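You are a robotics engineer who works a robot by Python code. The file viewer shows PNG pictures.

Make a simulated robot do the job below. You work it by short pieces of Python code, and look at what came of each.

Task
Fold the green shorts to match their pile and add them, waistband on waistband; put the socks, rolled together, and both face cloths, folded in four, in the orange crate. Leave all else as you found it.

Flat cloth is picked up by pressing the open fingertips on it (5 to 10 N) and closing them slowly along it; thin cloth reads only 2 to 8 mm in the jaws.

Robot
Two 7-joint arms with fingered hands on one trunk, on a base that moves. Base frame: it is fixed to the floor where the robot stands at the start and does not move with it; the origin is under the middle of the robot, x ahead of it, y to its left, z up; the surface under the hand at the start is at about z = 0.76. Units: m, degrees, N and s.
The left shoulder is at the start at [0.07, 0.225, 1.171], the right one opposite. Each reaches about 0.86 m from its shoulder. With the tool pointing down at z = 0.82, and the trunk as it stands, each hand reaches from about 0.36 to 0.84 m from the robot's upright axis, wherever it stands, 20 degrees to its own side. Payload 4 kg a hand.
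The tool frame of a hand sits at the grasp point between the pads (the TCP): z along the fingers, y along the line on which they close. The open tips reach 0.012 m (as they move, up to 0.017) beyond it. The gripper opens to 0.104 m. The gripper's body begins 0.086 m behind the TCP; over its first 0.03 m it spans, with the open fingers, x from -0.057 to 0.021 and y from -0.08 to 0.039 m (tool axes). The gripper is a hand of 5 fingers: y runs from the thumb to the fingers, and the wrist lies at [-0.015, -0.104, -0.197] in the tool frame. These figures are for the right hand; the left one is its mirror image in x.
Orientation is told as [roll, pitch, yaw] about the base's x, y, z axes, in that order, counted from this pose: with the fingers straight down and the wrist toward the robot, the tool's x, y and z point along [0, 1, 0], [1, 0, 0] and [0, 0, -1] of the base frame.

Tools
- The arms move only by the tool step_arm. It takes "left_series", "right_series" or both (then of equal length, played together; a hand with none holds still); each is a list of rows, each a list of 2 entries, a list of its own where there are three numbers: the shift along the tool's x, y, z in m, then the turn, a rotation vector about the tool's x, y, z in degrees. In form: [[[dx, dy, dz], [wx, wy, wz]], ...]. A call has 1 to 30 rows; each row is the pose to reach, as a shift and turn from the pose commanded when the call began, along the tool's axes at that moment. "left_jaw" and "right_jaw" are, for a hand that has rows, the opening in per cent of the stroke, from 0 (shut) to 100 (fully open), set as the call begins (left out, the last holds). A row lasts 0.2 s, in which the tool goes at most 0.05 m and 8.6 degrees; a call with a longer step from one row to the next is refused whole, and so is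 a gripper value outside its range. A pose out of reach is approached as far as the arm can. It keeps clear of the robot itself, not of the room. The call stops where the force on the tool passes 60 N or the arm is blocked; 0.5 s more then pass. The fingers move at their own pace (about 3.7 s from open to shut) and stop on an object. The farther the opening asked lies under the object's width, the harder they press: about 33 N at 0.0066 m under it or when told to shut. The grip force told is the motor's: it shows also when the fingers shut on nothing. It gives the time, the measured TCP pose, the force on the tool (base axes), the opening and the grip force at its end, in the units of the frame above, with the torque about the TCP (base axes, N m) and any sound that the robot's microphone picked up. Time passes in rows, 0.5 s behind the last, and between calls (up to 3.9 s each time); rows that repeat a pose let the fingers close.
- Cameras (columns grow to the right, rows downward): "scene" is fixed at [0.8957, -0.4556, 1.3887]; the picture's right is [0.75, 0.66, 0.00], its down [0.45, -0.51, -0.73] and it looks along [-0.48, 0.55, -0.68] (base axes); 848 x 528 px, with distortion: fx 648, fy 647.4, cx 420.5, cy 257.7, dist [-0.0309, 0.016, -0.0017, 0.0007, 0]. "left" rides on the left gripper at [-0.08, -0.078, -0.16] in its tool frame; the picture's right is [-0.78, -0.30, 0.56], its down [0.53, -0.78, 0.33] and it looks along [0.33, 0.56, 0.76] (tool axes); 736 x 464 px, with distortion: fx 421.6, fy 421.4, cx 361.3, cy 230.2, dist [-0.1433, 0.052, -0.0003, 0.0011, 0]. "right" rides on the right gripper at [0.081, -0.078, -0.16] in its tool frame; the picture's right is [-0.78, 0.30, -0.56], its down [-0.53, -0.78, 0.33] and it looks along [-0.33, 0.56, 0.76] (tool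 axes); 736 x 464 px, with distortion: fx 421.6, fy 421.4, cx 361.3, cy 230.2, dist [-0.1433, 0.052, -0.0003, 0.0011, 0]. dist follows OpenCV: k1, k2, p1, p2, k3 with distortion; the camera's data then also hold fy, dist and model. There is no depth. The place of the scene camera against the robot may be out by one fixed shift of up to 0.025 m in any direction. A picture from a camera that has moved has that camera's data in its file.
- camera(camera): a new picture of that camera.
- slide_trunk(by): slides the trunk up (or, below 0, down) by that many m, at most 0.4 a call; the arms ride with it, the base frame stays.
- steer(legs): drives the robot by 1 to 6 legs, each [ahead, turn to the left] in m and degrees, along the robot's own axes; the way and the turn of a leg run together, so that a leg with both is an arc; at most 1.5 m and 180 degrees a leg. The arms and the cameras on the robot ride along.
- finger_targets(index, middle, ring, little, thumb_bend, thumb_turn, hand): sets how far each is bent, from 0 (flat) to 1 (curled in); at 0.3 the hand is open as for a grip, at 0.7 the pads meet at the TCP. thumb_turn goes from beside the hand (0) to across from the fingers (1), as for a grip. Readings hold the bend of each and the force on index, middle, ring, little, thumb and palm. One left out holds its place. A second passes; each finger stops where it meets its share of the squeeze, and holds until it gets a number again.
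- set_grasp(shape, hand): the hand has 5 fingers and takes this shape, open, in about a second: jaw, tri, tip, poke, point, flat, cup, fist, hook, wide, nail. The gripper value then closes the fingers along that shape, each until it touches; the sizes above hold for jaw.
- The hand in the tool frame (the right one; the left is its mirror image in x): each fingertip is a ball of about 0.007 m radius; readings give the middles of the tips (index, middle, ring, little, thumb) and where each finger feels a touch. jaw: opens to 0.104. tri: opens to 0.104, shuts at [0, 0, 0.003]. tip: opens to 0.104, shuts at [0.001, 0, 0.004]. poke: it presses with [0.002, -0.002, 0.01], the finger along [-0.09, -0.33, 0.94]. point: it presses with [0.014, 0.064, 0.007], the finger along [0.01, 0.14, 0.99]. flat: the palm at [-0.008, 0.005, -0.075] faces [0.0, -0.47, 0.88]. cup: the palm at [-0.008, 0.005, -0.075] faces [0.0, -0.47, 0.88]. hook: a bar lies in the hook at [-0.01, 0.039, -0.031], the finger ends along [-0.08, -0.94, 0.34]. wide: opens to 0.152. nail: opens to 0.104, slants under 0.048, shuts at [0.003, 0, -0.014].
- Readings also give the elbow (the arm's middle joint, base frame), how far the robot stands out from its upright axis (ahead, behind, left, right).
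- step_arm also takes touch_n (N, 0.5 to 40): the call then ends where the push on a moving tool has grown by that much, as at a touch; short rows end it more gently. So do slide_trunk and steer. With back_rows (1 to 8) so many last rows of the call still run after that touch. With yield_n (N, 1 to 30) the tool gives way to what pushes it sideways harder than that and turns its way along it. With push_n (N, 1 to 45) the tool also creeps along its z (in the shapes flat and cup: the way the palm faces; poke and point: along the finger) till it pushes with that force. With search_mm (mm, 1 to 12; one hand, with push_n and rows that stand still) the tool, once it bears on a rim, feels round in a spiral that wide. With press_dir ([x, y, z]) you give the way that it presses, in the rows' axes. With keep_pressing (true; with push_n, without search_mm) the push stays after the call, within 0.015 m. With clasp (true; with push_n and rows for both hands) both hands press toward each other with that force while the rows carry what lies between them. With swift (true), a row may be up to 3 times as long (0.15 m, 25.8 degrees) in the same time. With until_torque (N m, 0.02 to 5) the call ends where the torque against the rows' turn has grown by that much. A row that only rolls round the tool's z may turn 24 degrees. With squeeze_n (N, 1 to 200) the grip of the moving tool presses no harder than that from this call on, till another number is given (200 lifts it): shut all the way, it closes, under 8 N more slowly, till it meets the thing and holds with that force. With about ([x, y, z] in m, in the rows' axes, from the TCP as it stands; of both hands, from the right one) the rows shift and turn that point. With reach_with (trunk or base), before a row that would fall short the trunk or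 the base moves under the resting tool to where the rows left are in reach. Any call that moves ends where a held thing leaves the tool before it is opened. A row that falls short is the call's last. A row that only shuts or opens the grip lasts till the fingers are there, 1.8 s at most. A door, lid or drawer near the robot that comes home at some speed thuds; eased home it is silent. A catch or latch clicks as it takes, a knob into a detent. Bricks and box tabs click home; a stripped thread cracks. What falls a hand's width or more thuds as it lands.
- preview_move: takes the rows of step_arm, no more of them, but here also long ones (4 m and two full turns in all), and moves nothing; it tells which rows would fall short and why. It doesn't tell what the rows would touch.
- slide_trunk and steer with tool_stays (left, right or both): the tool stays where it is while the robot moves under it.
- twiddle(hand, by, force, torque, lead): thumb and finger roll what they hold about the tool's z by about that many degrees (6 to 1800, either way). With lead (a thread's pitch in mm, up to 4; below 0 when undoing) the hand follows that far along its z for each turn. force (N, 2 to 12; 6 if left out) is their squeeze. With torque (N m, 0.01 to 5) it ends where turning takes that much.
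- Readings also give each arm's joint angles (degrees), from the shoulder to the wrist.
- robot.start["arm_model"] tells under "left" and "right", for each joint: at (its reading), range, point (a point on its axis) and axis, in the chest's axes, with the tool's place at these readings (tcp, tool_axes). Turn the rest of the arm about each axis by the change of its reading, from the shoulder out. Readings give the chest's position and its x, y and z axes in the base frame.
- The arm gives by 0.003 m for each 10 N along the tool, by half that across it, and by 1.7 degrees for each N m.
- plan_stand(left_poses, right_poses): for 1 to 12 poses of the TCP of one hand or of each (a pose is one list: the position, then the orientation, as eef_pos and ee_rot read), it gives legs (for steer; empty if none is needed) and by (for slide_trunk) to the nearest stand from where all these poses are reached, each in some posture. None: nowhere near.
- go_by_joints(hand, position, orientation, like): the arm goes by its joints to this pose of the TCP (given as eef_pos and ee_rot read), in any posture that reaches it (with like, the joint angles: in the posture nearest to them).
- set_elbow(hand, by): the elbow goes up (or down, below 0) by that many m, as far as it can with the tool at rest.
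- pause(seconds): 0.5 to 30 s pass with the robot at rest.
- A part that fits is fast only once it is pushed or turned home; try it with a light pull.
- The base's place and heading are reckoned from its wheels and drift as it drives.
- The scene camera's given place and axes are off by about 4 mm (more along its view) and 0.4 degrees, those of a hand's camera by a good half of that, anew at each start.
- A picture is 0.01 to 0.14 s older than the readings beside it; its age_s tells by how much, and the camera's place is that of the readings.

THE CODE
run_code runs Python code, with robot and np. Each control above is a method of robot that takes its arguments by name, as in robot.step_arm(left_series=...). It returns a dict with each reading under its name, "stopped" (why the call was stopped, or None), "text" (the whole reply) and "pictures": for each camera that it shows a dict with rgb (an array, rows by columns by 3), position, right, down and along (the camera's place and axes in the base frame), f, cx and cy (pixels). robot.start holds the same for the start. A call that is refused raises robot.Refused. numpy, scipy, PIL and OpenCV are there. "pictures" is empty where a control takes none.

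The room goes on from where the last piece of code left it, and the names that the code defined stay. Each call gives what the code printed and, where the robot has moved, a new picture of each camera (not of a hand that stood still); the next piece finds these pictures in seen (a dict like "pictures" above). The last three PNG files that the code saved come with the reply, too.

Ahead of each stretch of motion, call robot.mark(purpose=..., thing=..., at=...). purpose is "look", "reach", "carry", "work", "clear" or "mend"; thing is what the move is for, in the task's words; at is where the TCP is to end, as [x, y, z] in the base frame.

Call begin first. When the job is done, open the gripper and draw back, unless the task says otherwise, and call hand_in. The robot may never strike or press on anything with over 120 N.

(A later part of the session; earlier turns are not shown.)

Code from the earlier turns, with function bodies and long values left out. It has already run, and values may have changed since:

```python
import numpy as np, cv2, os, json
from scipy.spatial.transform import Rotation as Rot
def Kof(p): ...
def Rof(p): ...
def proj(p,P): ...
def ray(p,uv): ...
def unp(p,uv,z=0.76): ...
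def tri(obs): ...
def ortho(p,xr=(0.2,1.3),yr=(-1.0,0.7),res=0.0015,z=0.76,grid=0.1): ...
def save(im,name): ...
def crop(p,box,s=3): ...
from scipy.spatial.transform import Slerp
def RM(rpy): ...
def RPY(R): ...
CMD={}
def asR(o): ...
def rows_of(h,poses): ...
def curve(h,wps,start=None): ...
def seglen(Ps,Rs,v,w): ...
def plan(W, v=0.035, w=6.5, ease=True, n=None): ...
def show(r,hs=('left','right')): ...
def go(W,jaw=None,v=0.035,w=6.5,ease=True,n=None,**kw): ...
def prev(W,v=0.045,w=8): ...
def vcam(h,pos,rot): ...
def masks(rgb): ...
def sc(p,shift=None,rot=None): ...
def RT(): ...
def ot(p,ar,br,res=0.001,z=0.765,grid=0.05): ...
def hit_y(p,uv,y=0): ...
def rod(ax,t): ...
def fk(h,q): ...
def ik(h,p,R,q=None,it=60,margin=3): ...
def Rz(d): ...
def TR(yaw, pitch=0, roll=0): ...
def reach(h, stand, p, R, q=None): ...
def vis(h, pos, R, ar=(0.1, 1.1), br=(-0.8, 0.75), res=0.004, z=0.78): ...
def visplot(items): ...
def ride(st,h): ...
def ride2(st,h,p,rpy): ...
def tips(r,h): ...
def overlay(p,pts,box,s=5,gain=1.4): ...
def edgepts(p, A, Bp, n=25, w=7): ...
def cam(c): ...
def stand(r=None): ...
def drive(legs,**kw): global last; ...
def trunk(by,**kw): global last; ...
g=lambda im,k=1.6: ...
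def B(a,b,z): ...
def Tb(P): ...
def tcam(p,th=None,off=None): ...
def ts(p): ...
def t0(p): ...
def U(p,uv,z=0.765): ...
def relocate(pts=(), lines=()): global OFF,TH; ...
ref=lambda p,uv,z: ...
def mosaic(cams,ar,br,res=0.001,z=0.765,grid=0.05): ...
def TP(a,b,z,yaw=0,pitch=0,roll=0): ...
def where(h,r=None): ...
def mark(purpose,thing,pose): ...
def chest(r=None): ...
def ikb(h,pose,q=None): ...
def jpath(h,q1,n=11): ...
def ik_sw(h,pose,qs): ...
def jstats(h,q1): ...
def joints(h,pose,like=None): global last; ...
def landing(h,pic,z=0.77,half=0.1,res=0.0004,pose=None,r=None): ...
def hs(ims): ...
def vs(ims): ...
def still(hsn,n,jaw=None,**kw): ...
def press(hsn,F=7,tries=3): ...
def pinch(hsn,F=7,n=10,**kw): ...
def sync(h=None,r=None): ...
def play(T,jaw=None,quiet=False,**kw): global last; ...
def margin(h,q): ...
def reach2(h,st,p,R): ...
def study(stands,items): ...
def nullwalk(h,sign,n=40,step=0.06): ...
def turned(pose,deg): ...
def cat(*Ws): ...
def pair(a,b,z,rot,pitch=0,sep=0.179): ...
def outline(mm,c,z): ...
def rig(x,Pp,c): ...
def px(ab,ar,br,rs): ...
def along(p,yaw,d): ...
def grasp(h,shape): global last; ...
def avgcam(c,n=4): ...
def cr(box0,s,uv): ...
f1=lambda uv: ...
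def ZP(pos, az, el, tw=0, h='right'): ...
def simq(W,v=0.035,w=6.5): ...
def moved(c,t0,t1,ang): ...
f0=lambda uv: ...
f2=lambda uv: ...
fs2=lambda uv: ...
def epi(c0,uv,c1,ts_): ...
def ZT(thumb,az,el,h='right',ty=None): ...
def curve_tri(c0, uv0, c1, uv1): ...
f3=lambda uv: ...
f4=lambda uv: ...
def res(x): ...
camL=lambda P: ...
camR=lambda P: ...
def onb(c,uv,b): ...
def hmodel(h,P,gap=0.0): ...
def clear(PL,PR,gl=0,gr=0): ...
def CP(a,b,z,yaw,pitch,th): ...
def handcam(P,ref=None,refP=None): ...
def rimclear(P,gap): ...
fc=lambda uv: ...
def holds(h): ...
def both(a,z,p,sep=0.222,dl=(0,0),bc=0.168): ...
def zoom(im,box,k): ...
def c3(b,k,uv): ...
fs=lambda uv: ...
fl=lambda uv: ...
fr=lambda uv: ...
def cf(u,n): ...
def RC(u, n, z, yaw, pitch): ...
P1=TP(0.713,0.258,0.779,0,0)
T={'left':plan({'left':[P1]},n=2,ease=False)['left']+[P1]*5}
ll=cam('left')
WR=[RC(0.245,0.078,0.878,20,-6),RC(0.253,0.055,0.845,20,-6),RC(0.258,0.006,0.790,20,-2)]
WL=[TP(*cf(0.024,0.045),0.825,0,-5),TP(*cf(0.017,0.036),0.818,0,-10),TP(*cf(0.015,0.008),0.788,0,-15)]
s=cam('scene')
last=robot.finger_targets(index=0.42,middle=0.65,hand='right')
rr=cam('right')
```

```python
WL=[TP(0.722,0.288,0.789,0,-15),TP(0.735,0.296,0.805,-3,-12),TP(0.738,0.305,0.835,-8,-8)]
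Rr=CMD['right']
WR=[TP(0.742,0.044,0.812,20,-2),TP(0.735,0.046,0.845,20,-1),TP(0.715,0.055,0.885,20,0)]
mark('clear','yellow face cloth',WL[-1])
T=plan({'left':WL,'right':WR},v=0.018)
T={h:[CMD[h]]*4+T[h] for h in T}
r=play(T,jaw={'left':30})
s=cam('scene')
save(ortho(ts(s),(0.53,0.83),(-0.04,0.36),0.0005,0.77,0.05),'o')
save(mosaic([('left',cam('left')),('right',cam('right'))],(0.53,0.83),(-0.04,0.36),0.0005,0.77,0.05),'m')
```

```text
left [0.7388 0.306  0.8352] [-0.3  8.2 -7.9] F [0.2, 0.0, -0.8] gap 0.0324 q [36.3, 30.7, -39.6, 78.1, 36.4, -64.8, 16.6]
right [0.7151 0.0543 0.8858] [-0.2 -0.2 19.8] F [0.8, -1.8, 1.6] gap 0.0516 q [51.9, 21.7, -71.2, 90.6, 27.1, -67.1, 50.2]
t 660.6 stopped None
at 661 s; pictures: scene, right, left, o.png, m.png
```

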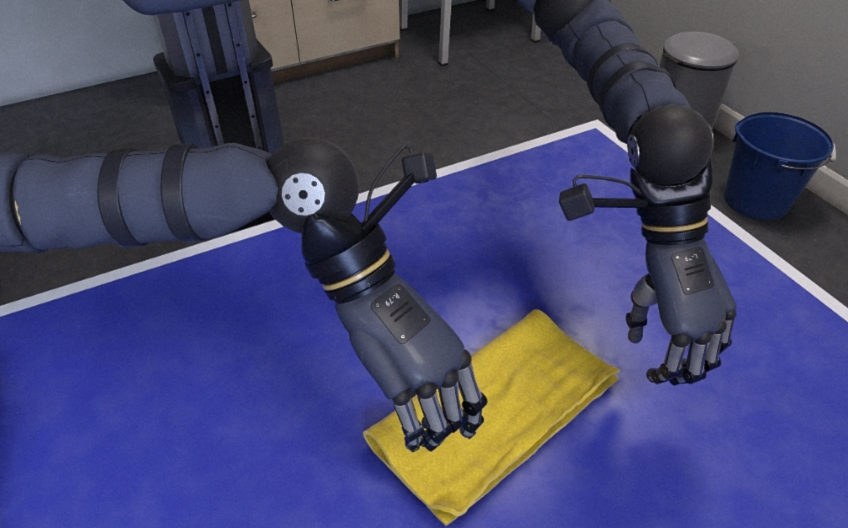

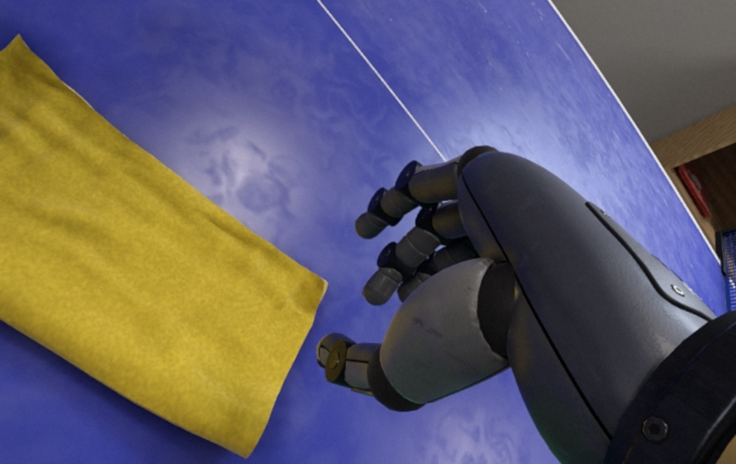

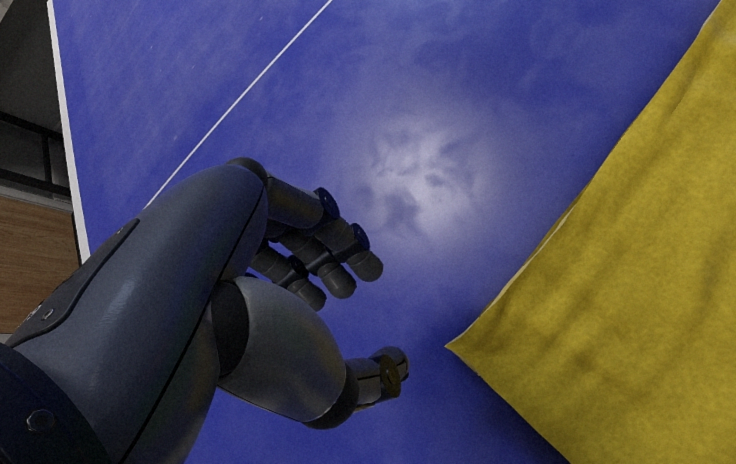

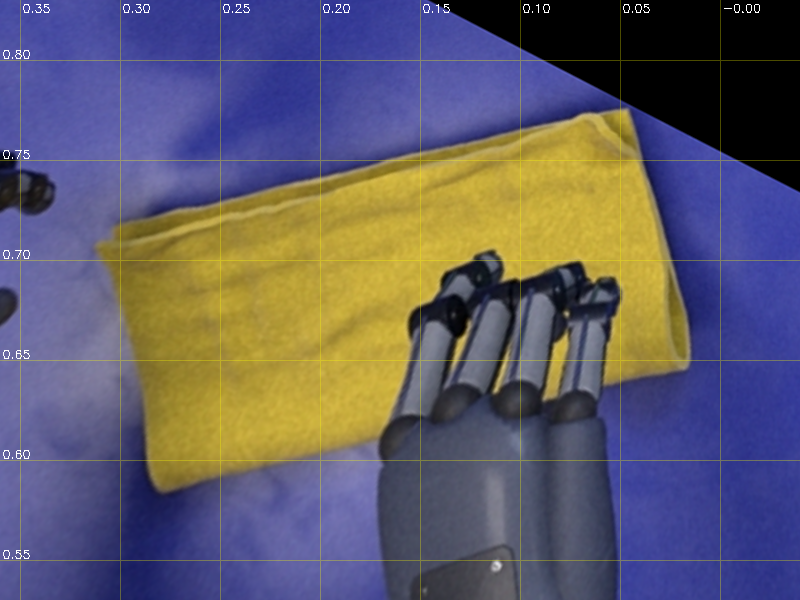

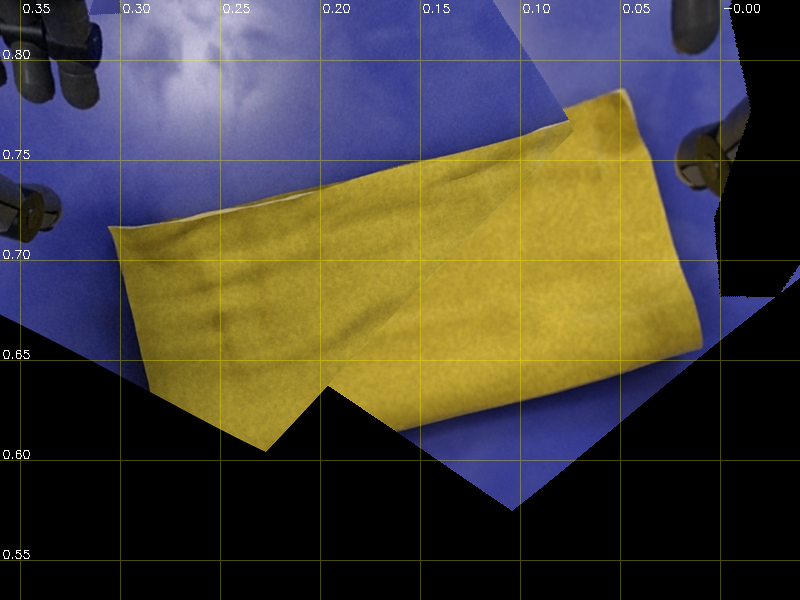

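```python
NL=np.array([0.587,0.275]); ROT=13.6
uu=np.array([np.sin(np.radians(ROT)),-np.cos(np.radians(ROT))]); mm=np.array([np.cos(np.radians(ROT)),np.sin(np.radians(ROT))])
def c2(u,m): return NL+u*uu+m*mm
PRp=TP(*c2(0.036,0.012),0.795,22,5)
PRl=TP(*c2(0.040,0.112),0.872,26,38)
PLs=ZP((*c2(-0.085,0.118),0.872),-85+ROT,35,14,'left')
PLg=ZP((*c2(0.022,0.118),0.826),-85+ROT,35,14,'left')
print(clear(PLs,PRp,0.054,0.035),clear(PLs,PRl,0.054,0),clear(PLg,PRl,0.054,0))
WL=[PLs,PLs,PLs,PLg]; WR=[TP(*c2(0.05,0.02),0.85,22,5),PRp,PRl,PRl]
print(prev({'left':WL,'right':WR})['text'][:300])
print(simq({'left':[PLs,PLg]},0.03,6))
print(simq({'right':WR[:3]},0.03,6))
```

```text
((np.float64(0.096), 'th', 'pip1'), (np.float64(0.843), 'l'), (np.float64(0.782), 'th')) ((np.float64(0.098), 'i', 'i'), (np.float64(0.843), 'l'), (np.float64(0.857), 'th')) ((np.float64(0.034), 'i', 'i'), (np.float64(0.797), 'l'), (np.float64(0.857), 'th'))
every row is in reach
left fingertips at the last pose, as now bent (base frame): [[0.796, 0.022, 0.833], [0.8, 0.032, 0.819], [0.805, 0.044, 0.809], [0.811, 0.062, 0.803], [0.752, 0.034, 0.819]]
right fingertips at the last pose, as now bent (base frame): [[0.805, 0.026, 0.896], [0.783, 0.006, 0.878], [0.789, -0.009, 0.885], [0.785, -0.026, 0.897], [0.752, 0.014, 0.856]]
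every row is in reach
left fingertips at the last pose, as now bent (base frame): [[0.796, 0.022, 0.833], [0.8, 0.032, 0.819], [0.805, 0.044, 0.809], [0.811, 0.062, 0.803], [0.752, 0.034, 0.819]]
right fingertips at the last pose, as now bent (base frame): [[0.805, 0.026, 0.896], [0.783, 0.006, 0.87
left 0 [0.735 0.314 0.839] [ 35.  32. -38.  79.  39. -64.  16.] 0.0
left 3 [0.71  0.362 0.86 ] [ 25.  42. -27.  85.  56. -53.  11.] 0.0
left 6 [0.694 0.383 0.87 ] [ 14.  45. -17.  84.  78. -43.   0.] 0.0
left 9 [0.685 0.386 0.872] [  6.  40.  -7.  79.  99. -41. -16.] 0.0
left 12 [0.687 0.354 0.858] [  5.  34.  -5.  78. 103. -39. -20.] 0.0
left 15 [0.707 0.281 0.826] [  8.  27. -12.  75.  97. -32. -20.] 0.0
None
right 0 [0.708 0.068 0.886] [ 52.  20. -72.  91.  26. -68.  51.] 0.0
right 3 [0.663 0.156 0.879] [ 49.   9. -76.  89.  17. -73.  59.] 0.0
right 6 [0.627 0.218 0.86 ] [ 47.  -0. -80.  84.   9. -73.  64.] 0.0
right 9 [0.607 0.243 0.796] [ 42.  -5. -84.  73.   2. -65.  69.] 0.0
right 12 [0.63  0.249 0.803] [ 40.  -3. -88.  73. -18. -58.  81.] 0.0
right 15 [0.694 0.261 0.859] [ 43.  -2. -87.  69. -33. -51.  91.] 0.0
right 16 [0.705 0.262 0.872] [ 44.  -2. -86.  69. -34. -50.  92.] 0.0
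None
at 661 s; pictures: scene
```

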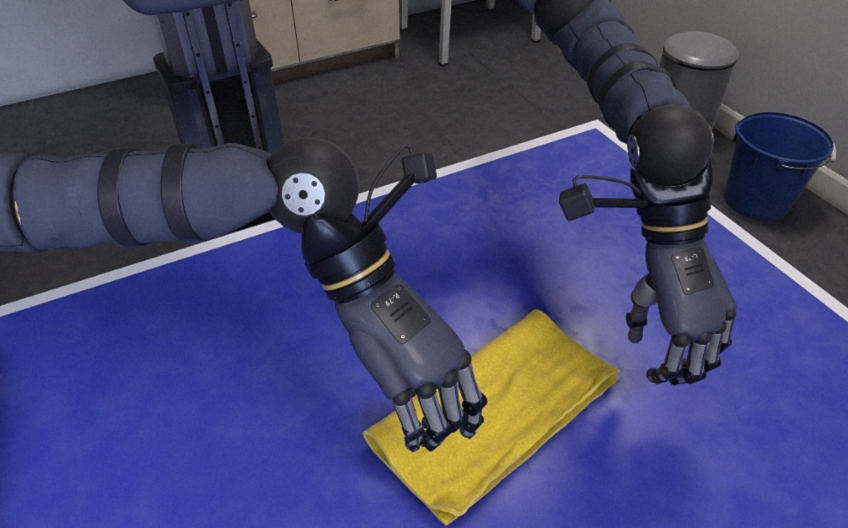

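```python
PRp=TP(*c2(0.036,0.012),0.800,22,5)
mid=(B(0.71,0.385,0.872),Slerp([0,1],Rot.from_matrix([CMD['left'][1],PLs[1]]))(0.6).as_matrix())
W={'left':[mid,PLs],'right':[TP(*c2(0.06,0.022),0.848,22,5),PRp]}
T=plan(W,v=0.03,w=6.5)
print(min(clear(a,b,0.054,0.035)[0] for a,b in zip(T['left'],T['right'])),len(T['left']))
mark('reach','yellow face cloth',PRp)
r=play(T,jaw={'left':52,'right':33})
print(last['right_fingertips'])
rr=cam('right'); ll=cam('left')
save(landing('right',rr,0.772,0.08),'ld')
```

```text
(np.float64(0.09), 'cam', 'cam') 13
left [0.6811 0.3847 0.8716] [-54.  -11.4  10.3] F [-0.5, 2.7, 0.7] gap 0.0521 q [4.5, 36.6, -2.3, 77.4, 104.8, -42.3, -20.5]
right [0.6072 0.2439 0.7998] [ 0.2 -5.2 21.9] F [0.4, -1.7, 1.8] gap 0.0356 q [44.1, -4.7, -86.9, 73.5, 4.2, -65.5, 71.6]
t 663.7 stopped None
[[0.0066, 0.0248, 0.0034], [-0.0112, 0.024, 0.005], [-0.026, 0.0249, 0.001], [-0.0431, 0.0264, -0.0117], [0.0007, -0.0244, 0.003]]
at 664 s; pictures: scene, right, left, ld.png
```

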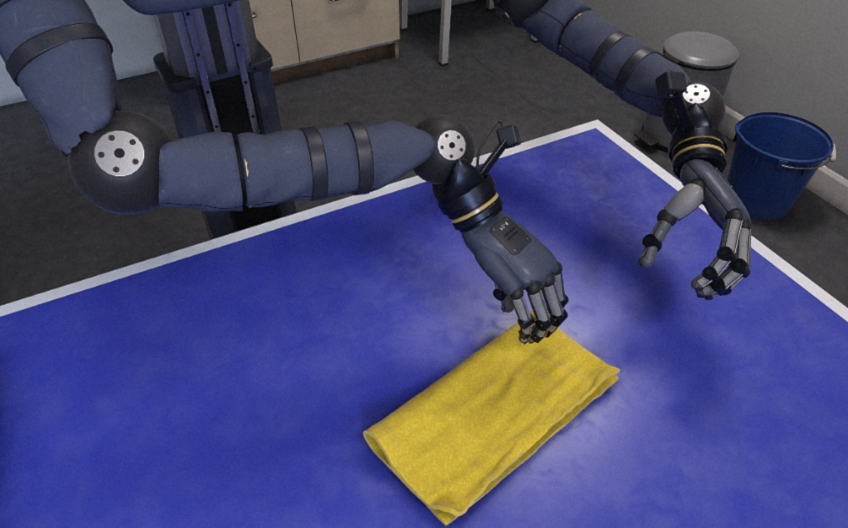

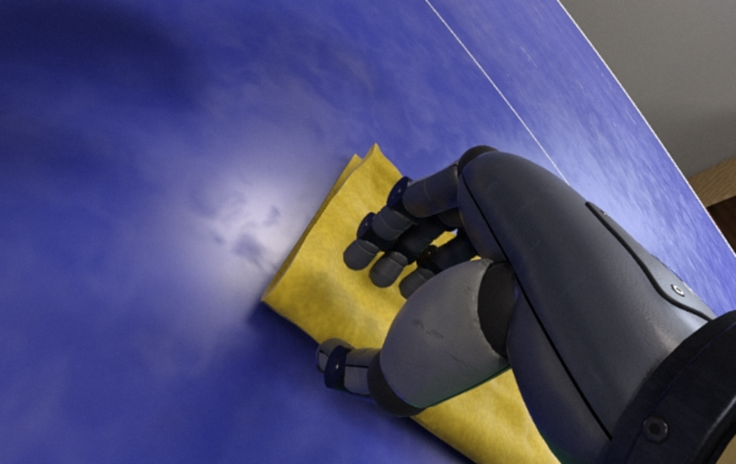

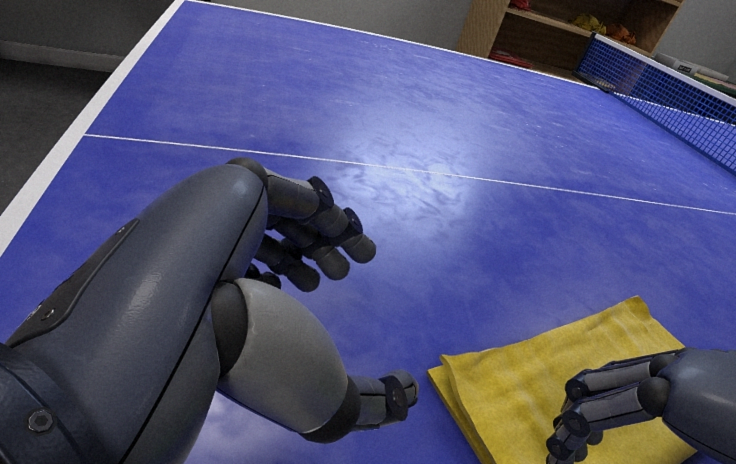

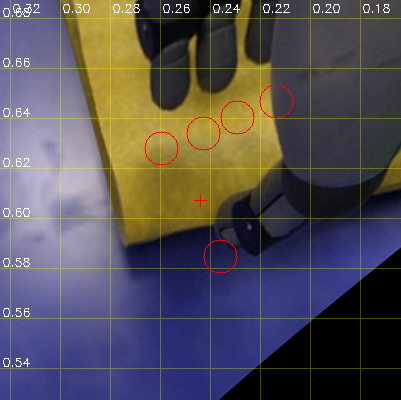

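```python
P0=TP(*c2(0.036,0.010),0.777,22,8)
mark('reach','yellow face cloth',P0)
r=go({'right':[P0]},v=0.012,ease=False,quiet=True)
press(['right'],6)
c=Tb(CMD['right'][0]); print(c)
P1=TP(*c2(0.035,0.021),c[2],22,6)
T={'right':plan({'right':[P1]},n=5,ease=False)['right']+[P1]*3}
r=play(T,jaw={'right':0},push_n=5)
holds('right')
rr=cam('right'); save(g(zoom(rr['rgb'],(240,140,480,420),3),1.3),'r')
```

```text
press [5.5] [0.7757]
[0.6039 0.2422 0.7729]
right [0.6163 0.2466 0.7765] [ 0.1 -6.4 22. ] F [1.7, -1.2, 5.5] gap 0.0 q [42.5, -6.2, -87.2, 67.4, 1.3, -60.4, 72.5]
t 668.2 stopped None
right holds [[0.0063, 0.0055, 0.0049], [-0.0115, 0.0053, 0.0033], [-0.0278, 0.0007, 0.0012], [-0.0434, 0.0015, -0.0119], [0.0002, -0.0124, 0.0039]]
at 669 s; pictures: scene, right, r.png
```

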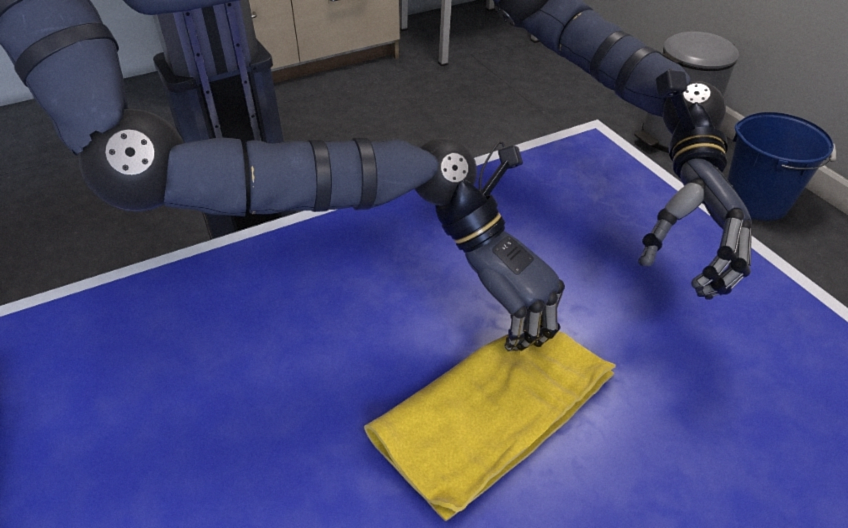

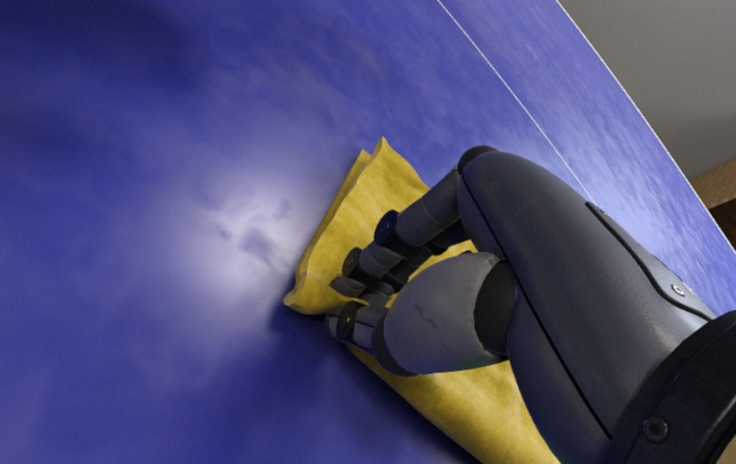

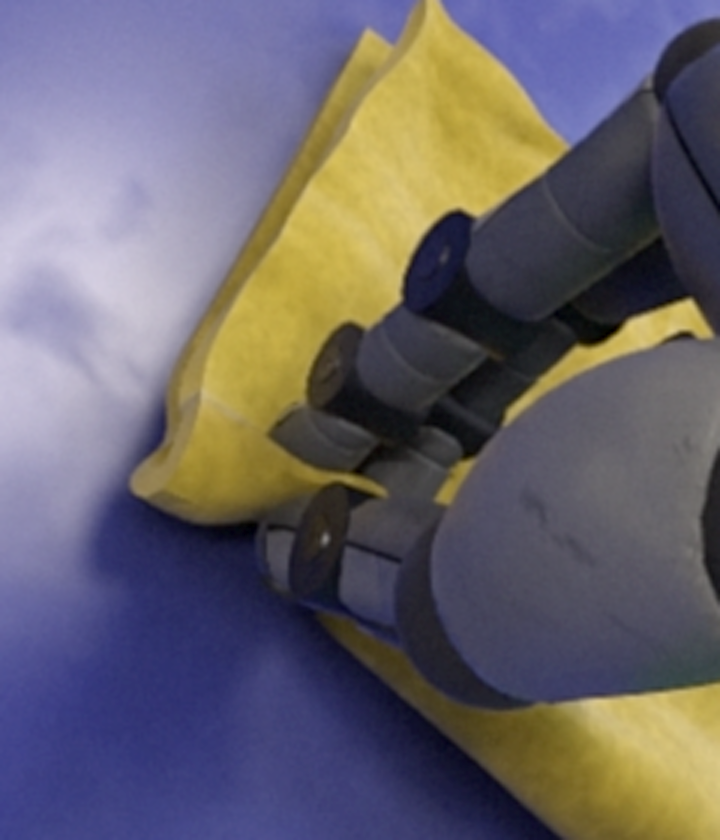

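```python
W={'right':[TP(*c2(0.042,0.040),0.825,23,16),TP(*c2(0.054,0.085),0.870,24,32)]}
print(clear(CMD['left'],W['right'][-1],0.054,0))
mark('work','yellow face cloth',W['right'][-1])
r=go(W,v=0.02)
holds('right')
s=cam('scene'); ll=cam('left'); rr=cam('right')
save(g(zoom(s['rgb'],(480,230,700,450),4),1.2),'s')
save(g(zoom(ll['rgb'],(400,200,736,464),3),1.4),'l')
save(g(zoom(rr['rgb'],(180,200,480,464),3),1.2),'r')
```

```text
((np.float64(0.115), 'th', 'i'), (np.float64(0.843), 'l'), (np.float64(0.856), 'th'))
right [0.6824 0.242  0.87  ] [  0.1 -31.5  24. ] F [-1.2, -2.5, 1.4] gap 0.0 q [45.3, 1.0, -87.6, 77.7, -23.5, -56.9, 85.2]
t 670.6 stopped None
right holds [[0.0071, 0.007, 0.0055], [-0.0082, 0.0068, 0.0051], [-0.0272, -0.0004, 0.0005], [-0.0434, 0.0015, -0.0119], [0.0007, -0.0069, 0.0033]]
at 671 s; pictures: scene, right, s.png, l.png, r.png
```

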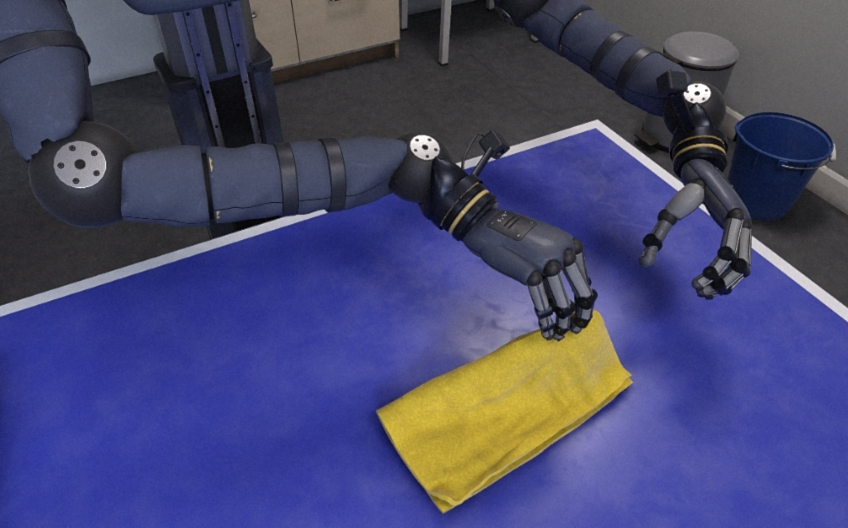

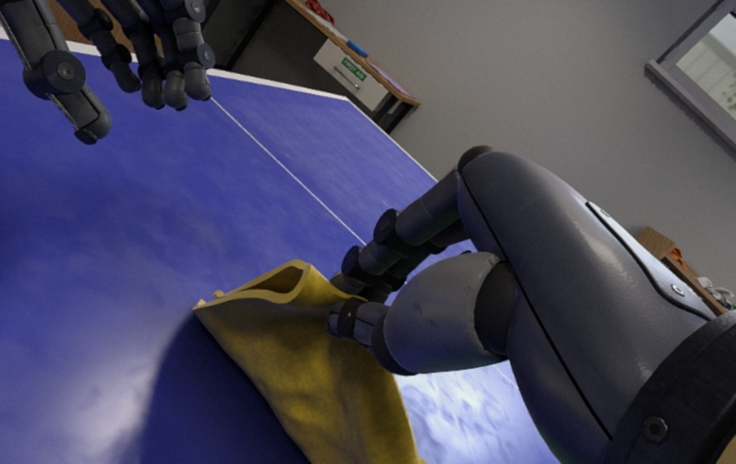

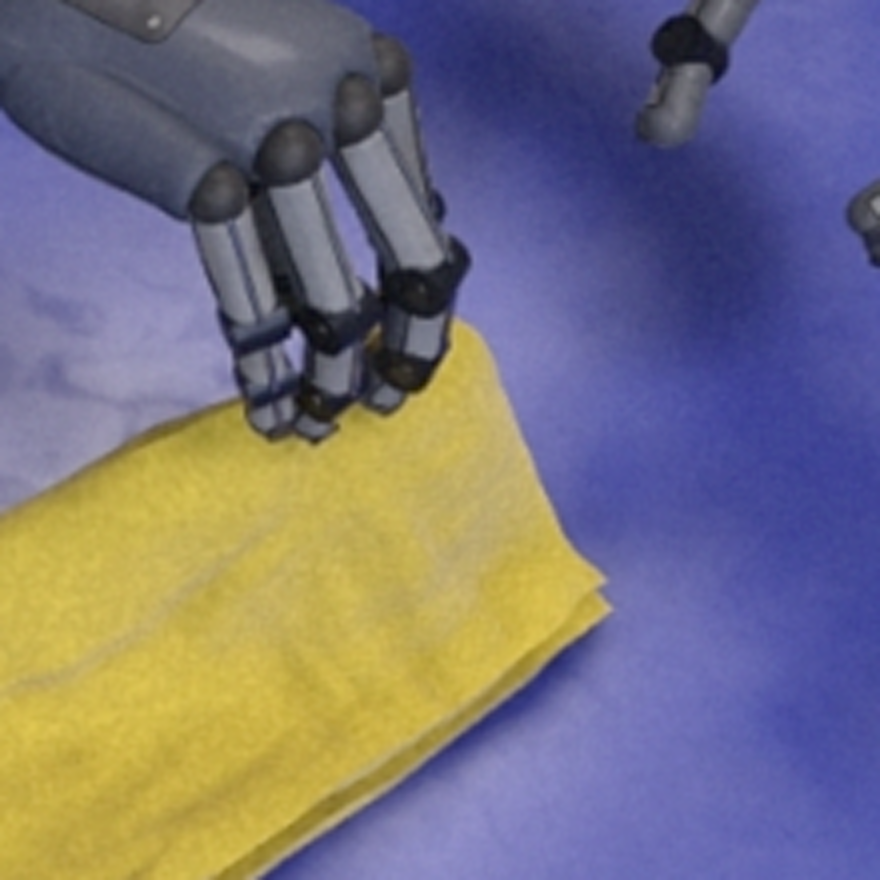

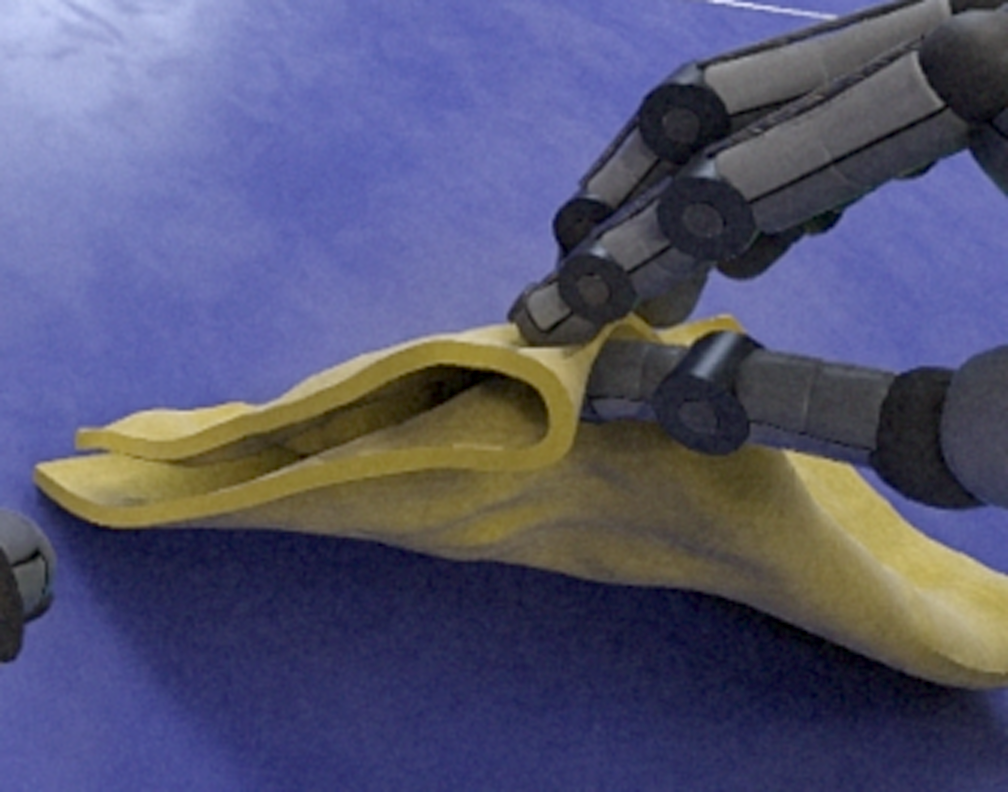

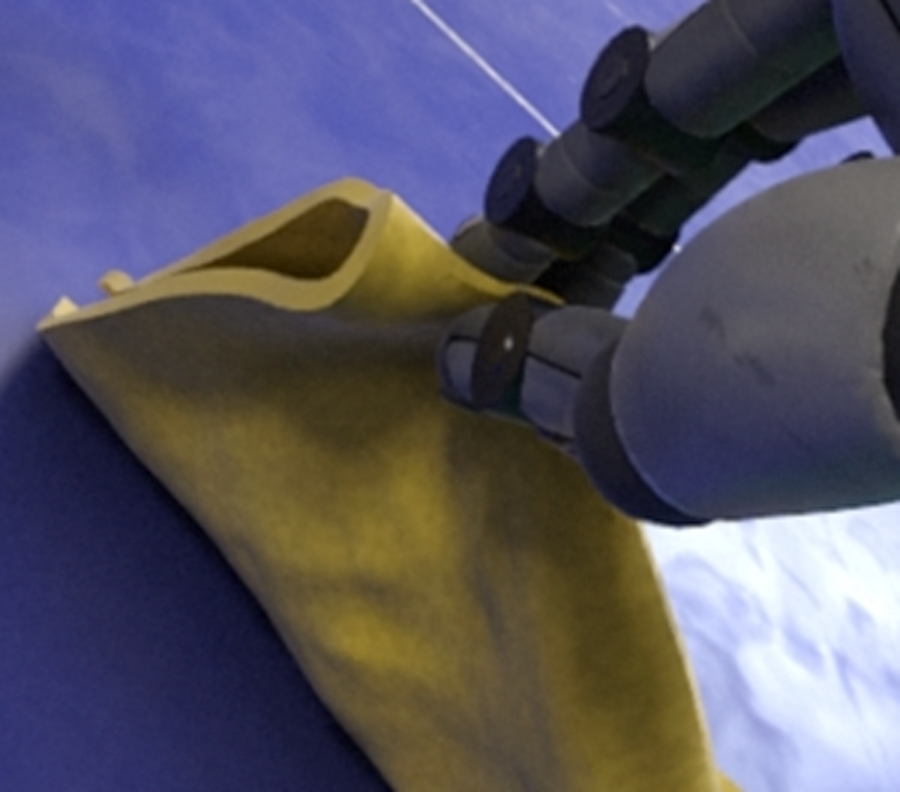

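```python
S,L_,R_=ts(s),tcam(ll),tcam(rr)
fs=lambda uv:c3((480,230),4,uv); fl=lambda uv:c3((400,200),3,uv); fr=lambda uv:c3((180,200),3,uv)
print('top corner',tri([(S,fs((605,580))),(L_,fl((80,438))),(R_,fr((112,275)))]))
print('bot corner',tri([(S,fs((611,608))),(L_,fl((38,472))),(R_,fr((40,327)))]))
def ctri(c1,p1,c2_,p2):
    p2=np.array(p2,float); t=np.linspace(0,len(p2)-1,300); d2=np.c_[np.interp(t,range(len(p2)),p2[:,0]),np.interp(t,range(len(p2)),p2[:,1])]
    out=[]
    for uv in p1:
        best=min((tri([(c1,uv),(c2_,tuple(q))]) for q in d2),key=lambda x:x[1][0]); out.append(best[0]); print(best[0].round(4),best[1])
    return np.array(out)
print('top'); Et=ctri(L_,[fl(p) for p in [(170,452),(260,420),(340,385),(430,350),(500,355)]],S,[fs(p) for p in [(605,580),(570,545),(530,470),(505,400),(490,355),(465,325)]])
print('top2'); Et2=ctri(L_,[fl(p) for p in [(260,420),(340,385),(430,350),(520,362),(560,400)]],R_,[fr(p) for p in [(150,280),(250,235),(340,188),(385,200),(365,250),(325,293)]])
print('bot'); Eb=ctri(L_,[fl(p) for p in [(110,520),(200,510),(320,475),(430,457),(540,460)]],R_,[fr(p) for p in [(40,327),(130,300),(180,283),(230,279),(280,288),(320,297)]])
```

```text
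top corner (array([0.7253, 0.31  , 0.783 ]), [0.0009, 0.0019, 0.0015])
bot corner (array([0.7249, 0.3157, 0.7638]), [0.0028, 0.0017, 0.0033])
top
[0.7051 0.3014 0.8022] [0.0, 0.0]
[0.6965 0.2931 0.8252] [0.0, 0.0]
[0.6901 0.287  0.8447] [0.0, 0.0]
[0.6844 0.2789 0.8622] [0.0, 0.0]
[0.6809 0.2727 0.8682] [0.0039, 0.0039]
top2
[0.6977 0.2917 0.8235] [0.0, 0.0]
[0.6918 0.2849 0.8424] [0.0001, 0.0001]
[0.6846 0.2786 0.862 ] [0.0, 0.0]
[0.672  0.2729 0.8735] [0.0, 0.0]
[0.6603 0.2749 0.8777] [0.0, 0.0]
bot
[0.7023 0.3087 0.7809] [0.0006, 0.0006]
[0.6896 0.3002 0.8028] [0.0, 0.0]
[0.6796 0.2888 0.8295] [0.0, 0.0]
[0.6699 0.2788 0.8483] [0.0, 0.0]
[0.6586 0.2696 0.8625] [0.0, 0.0]
at 671 s; pictures: none, as the robot has not moved
```

```python
PLg=ZP((0.689,0.272,0.820),-85,33,14,'left')
print(RT().T@PLg[1])
PLa=(PLg[0]-0.05*PLg[1][:,2],PLg[1])
print(clear(PLg,CMD['right'],0.054,0),clear(PLg,CMD['right'],0,0))
print('fall short' in prev({'left':[PLa,PLg]})['text'])
mark('reach','yellow face cloth',PLg)
r=go({'left':[PLa,PLg]},v=0.02)
s=cam('scene'); ll=cam('left'); rr=cam('right')
save(g(zoom(s['rgb'],(480,230,720,450),4),1.2),'s')
save(g(zoom(ll['rgb'],(250,180,560,464),3),1.4),'l')
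save(g(zoom(rr['rgb'],(130,170,480,464),3),1.2),'r')
```

```text
[[ 0.1949  0.9781  0.0731]
 [ 0.5475 -0.0467 -0.8355]
 [-0.8138  0.2029 -0.5446]]
((np.float64(0.039), 'i', 'i'), (np.float64(0.79), 'l'), (np.float64(0.856), 'th')) ((np.float64(0.033), 'i', 'i'), (np.float64(0.785), 'l'), (np.float64(0.856), 'th'))
every row is in reach
left fingertips at the last pose, as now bent (base frame): [[0.784, 0.011, 0.83], [0.791, 0.019, 0.816], [0.798, 0.029, 0.806], [0.807, 0.046, 0.799], [0.724, 0.04, 0.812]]
False
left [0.689  0.2724 0.8206] [-56.3 -11.5  -2.5] F [-3.2, 2.6, 0.4] gap 0.0521 q [13.1, 25.1, -9.6, 65.4, 104.2, -50.1, -32.8]
t 672.9 stopped None
at 673 s; pictures: scene, left, s.png, l.png, r.png
```

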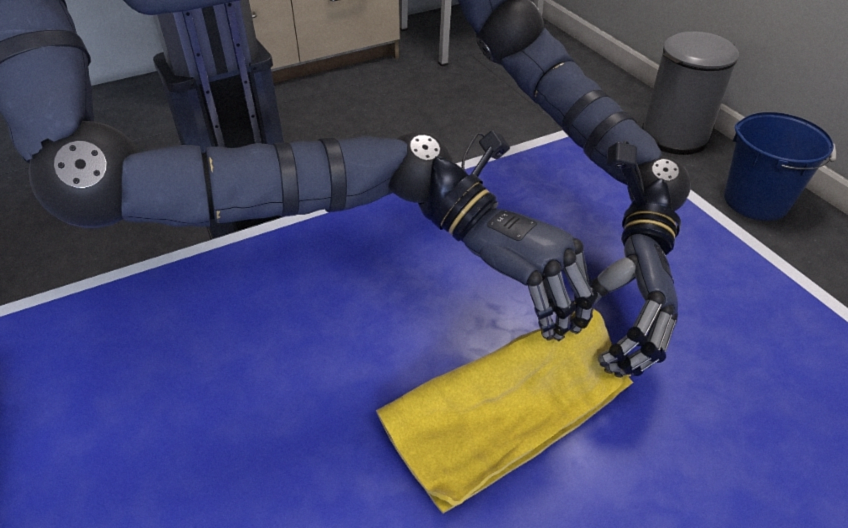

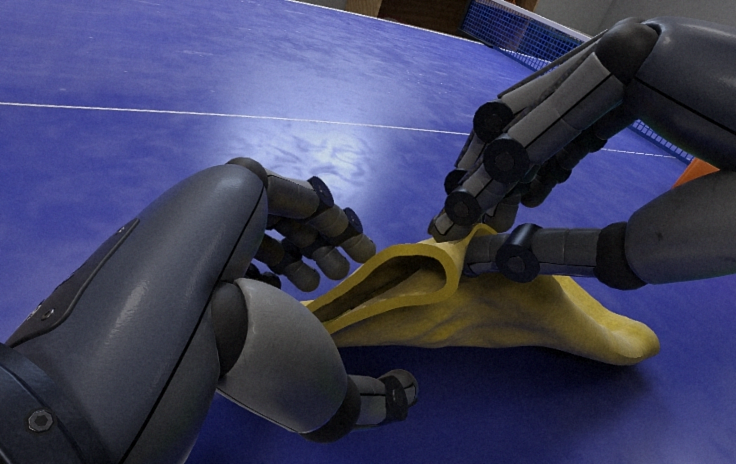

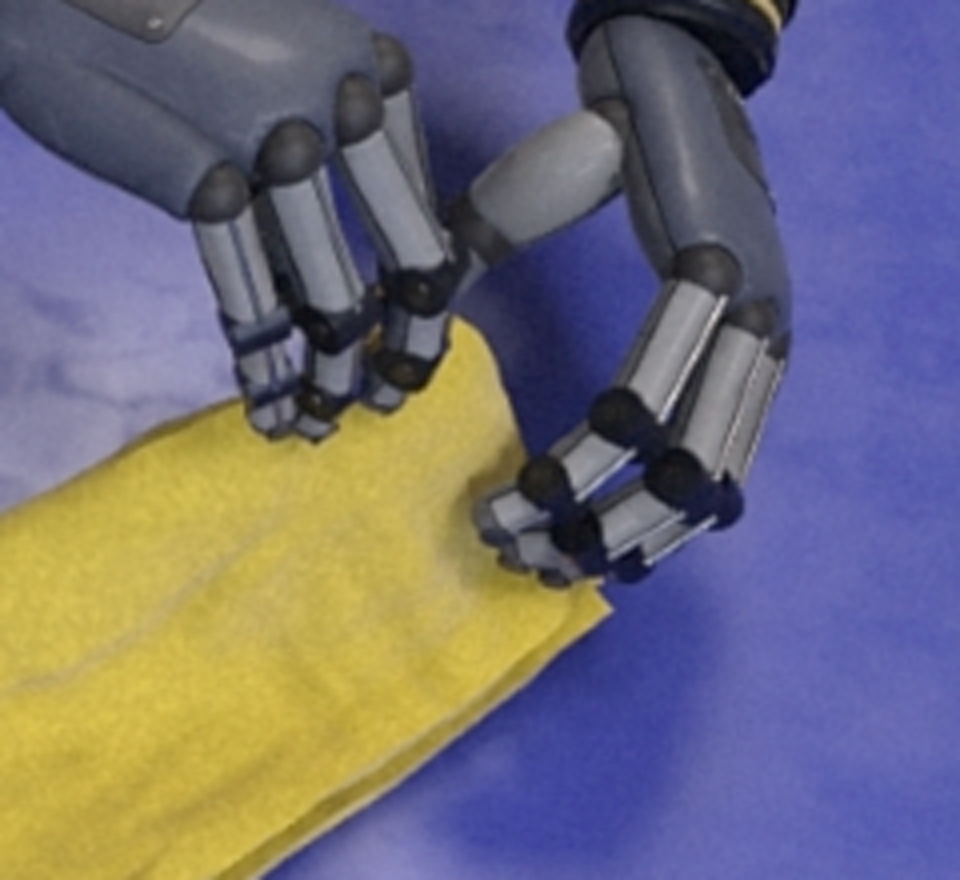

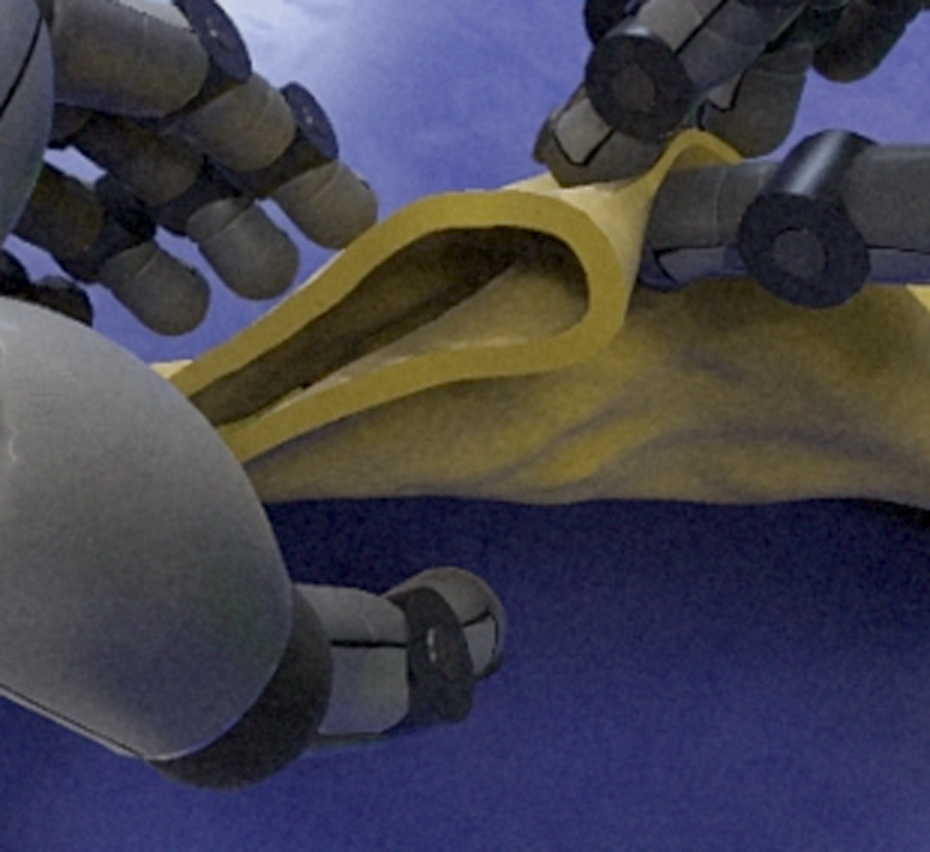

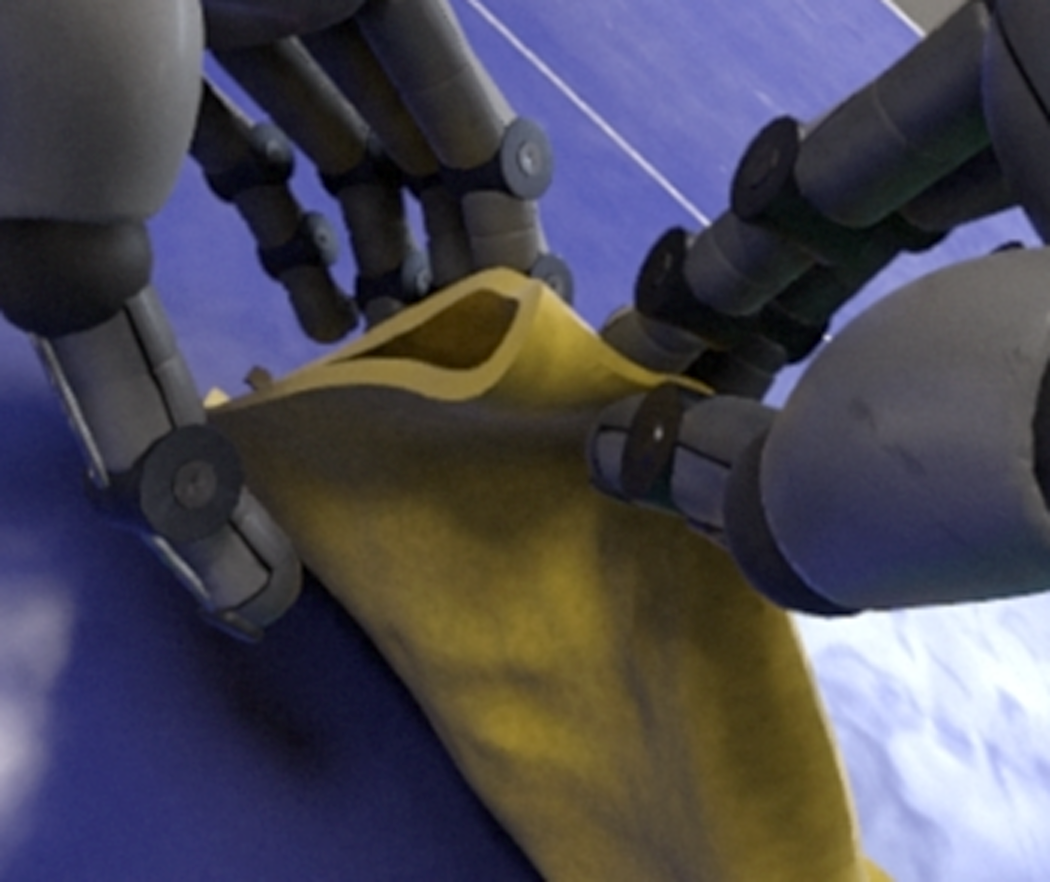

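```python
r=still(['left'],5,jaw={'left':0})
holds('left')
s=cam('scene'); ll=cam('left'); rr=cam('right')
save(g(zoom(s['rgb'],(480,230,720,450),4),1.2),'s')
save(g(zoom(ll['rgb'],(250,180,560,464),3),1.4),'l')
save(g(zoom(rr['rgb'],(130,170,480,464),3),1.2),'r')
```

```text
left [0.689  0.2724 0.8204] [-56.4 -11.6  -2.4] F [-3.2, 2.3, 1.0] gap 0.0 q [13.1, 25.1, -9.6, 65.4, 104.2, -50.1, -32.9]
t 676.4 stopped None
left holds [[-0.0065, 0.006, 0.0049], [0.0126, 0.0034, 0.0061], [0.0267, -0.0005, -0.0002], [0.0424, 0.0013, -0.0129], [-0.0007, -0.0091, 0.0039]]
at 677 s; pictures: scene, left, s.png, l.png, r.png
```

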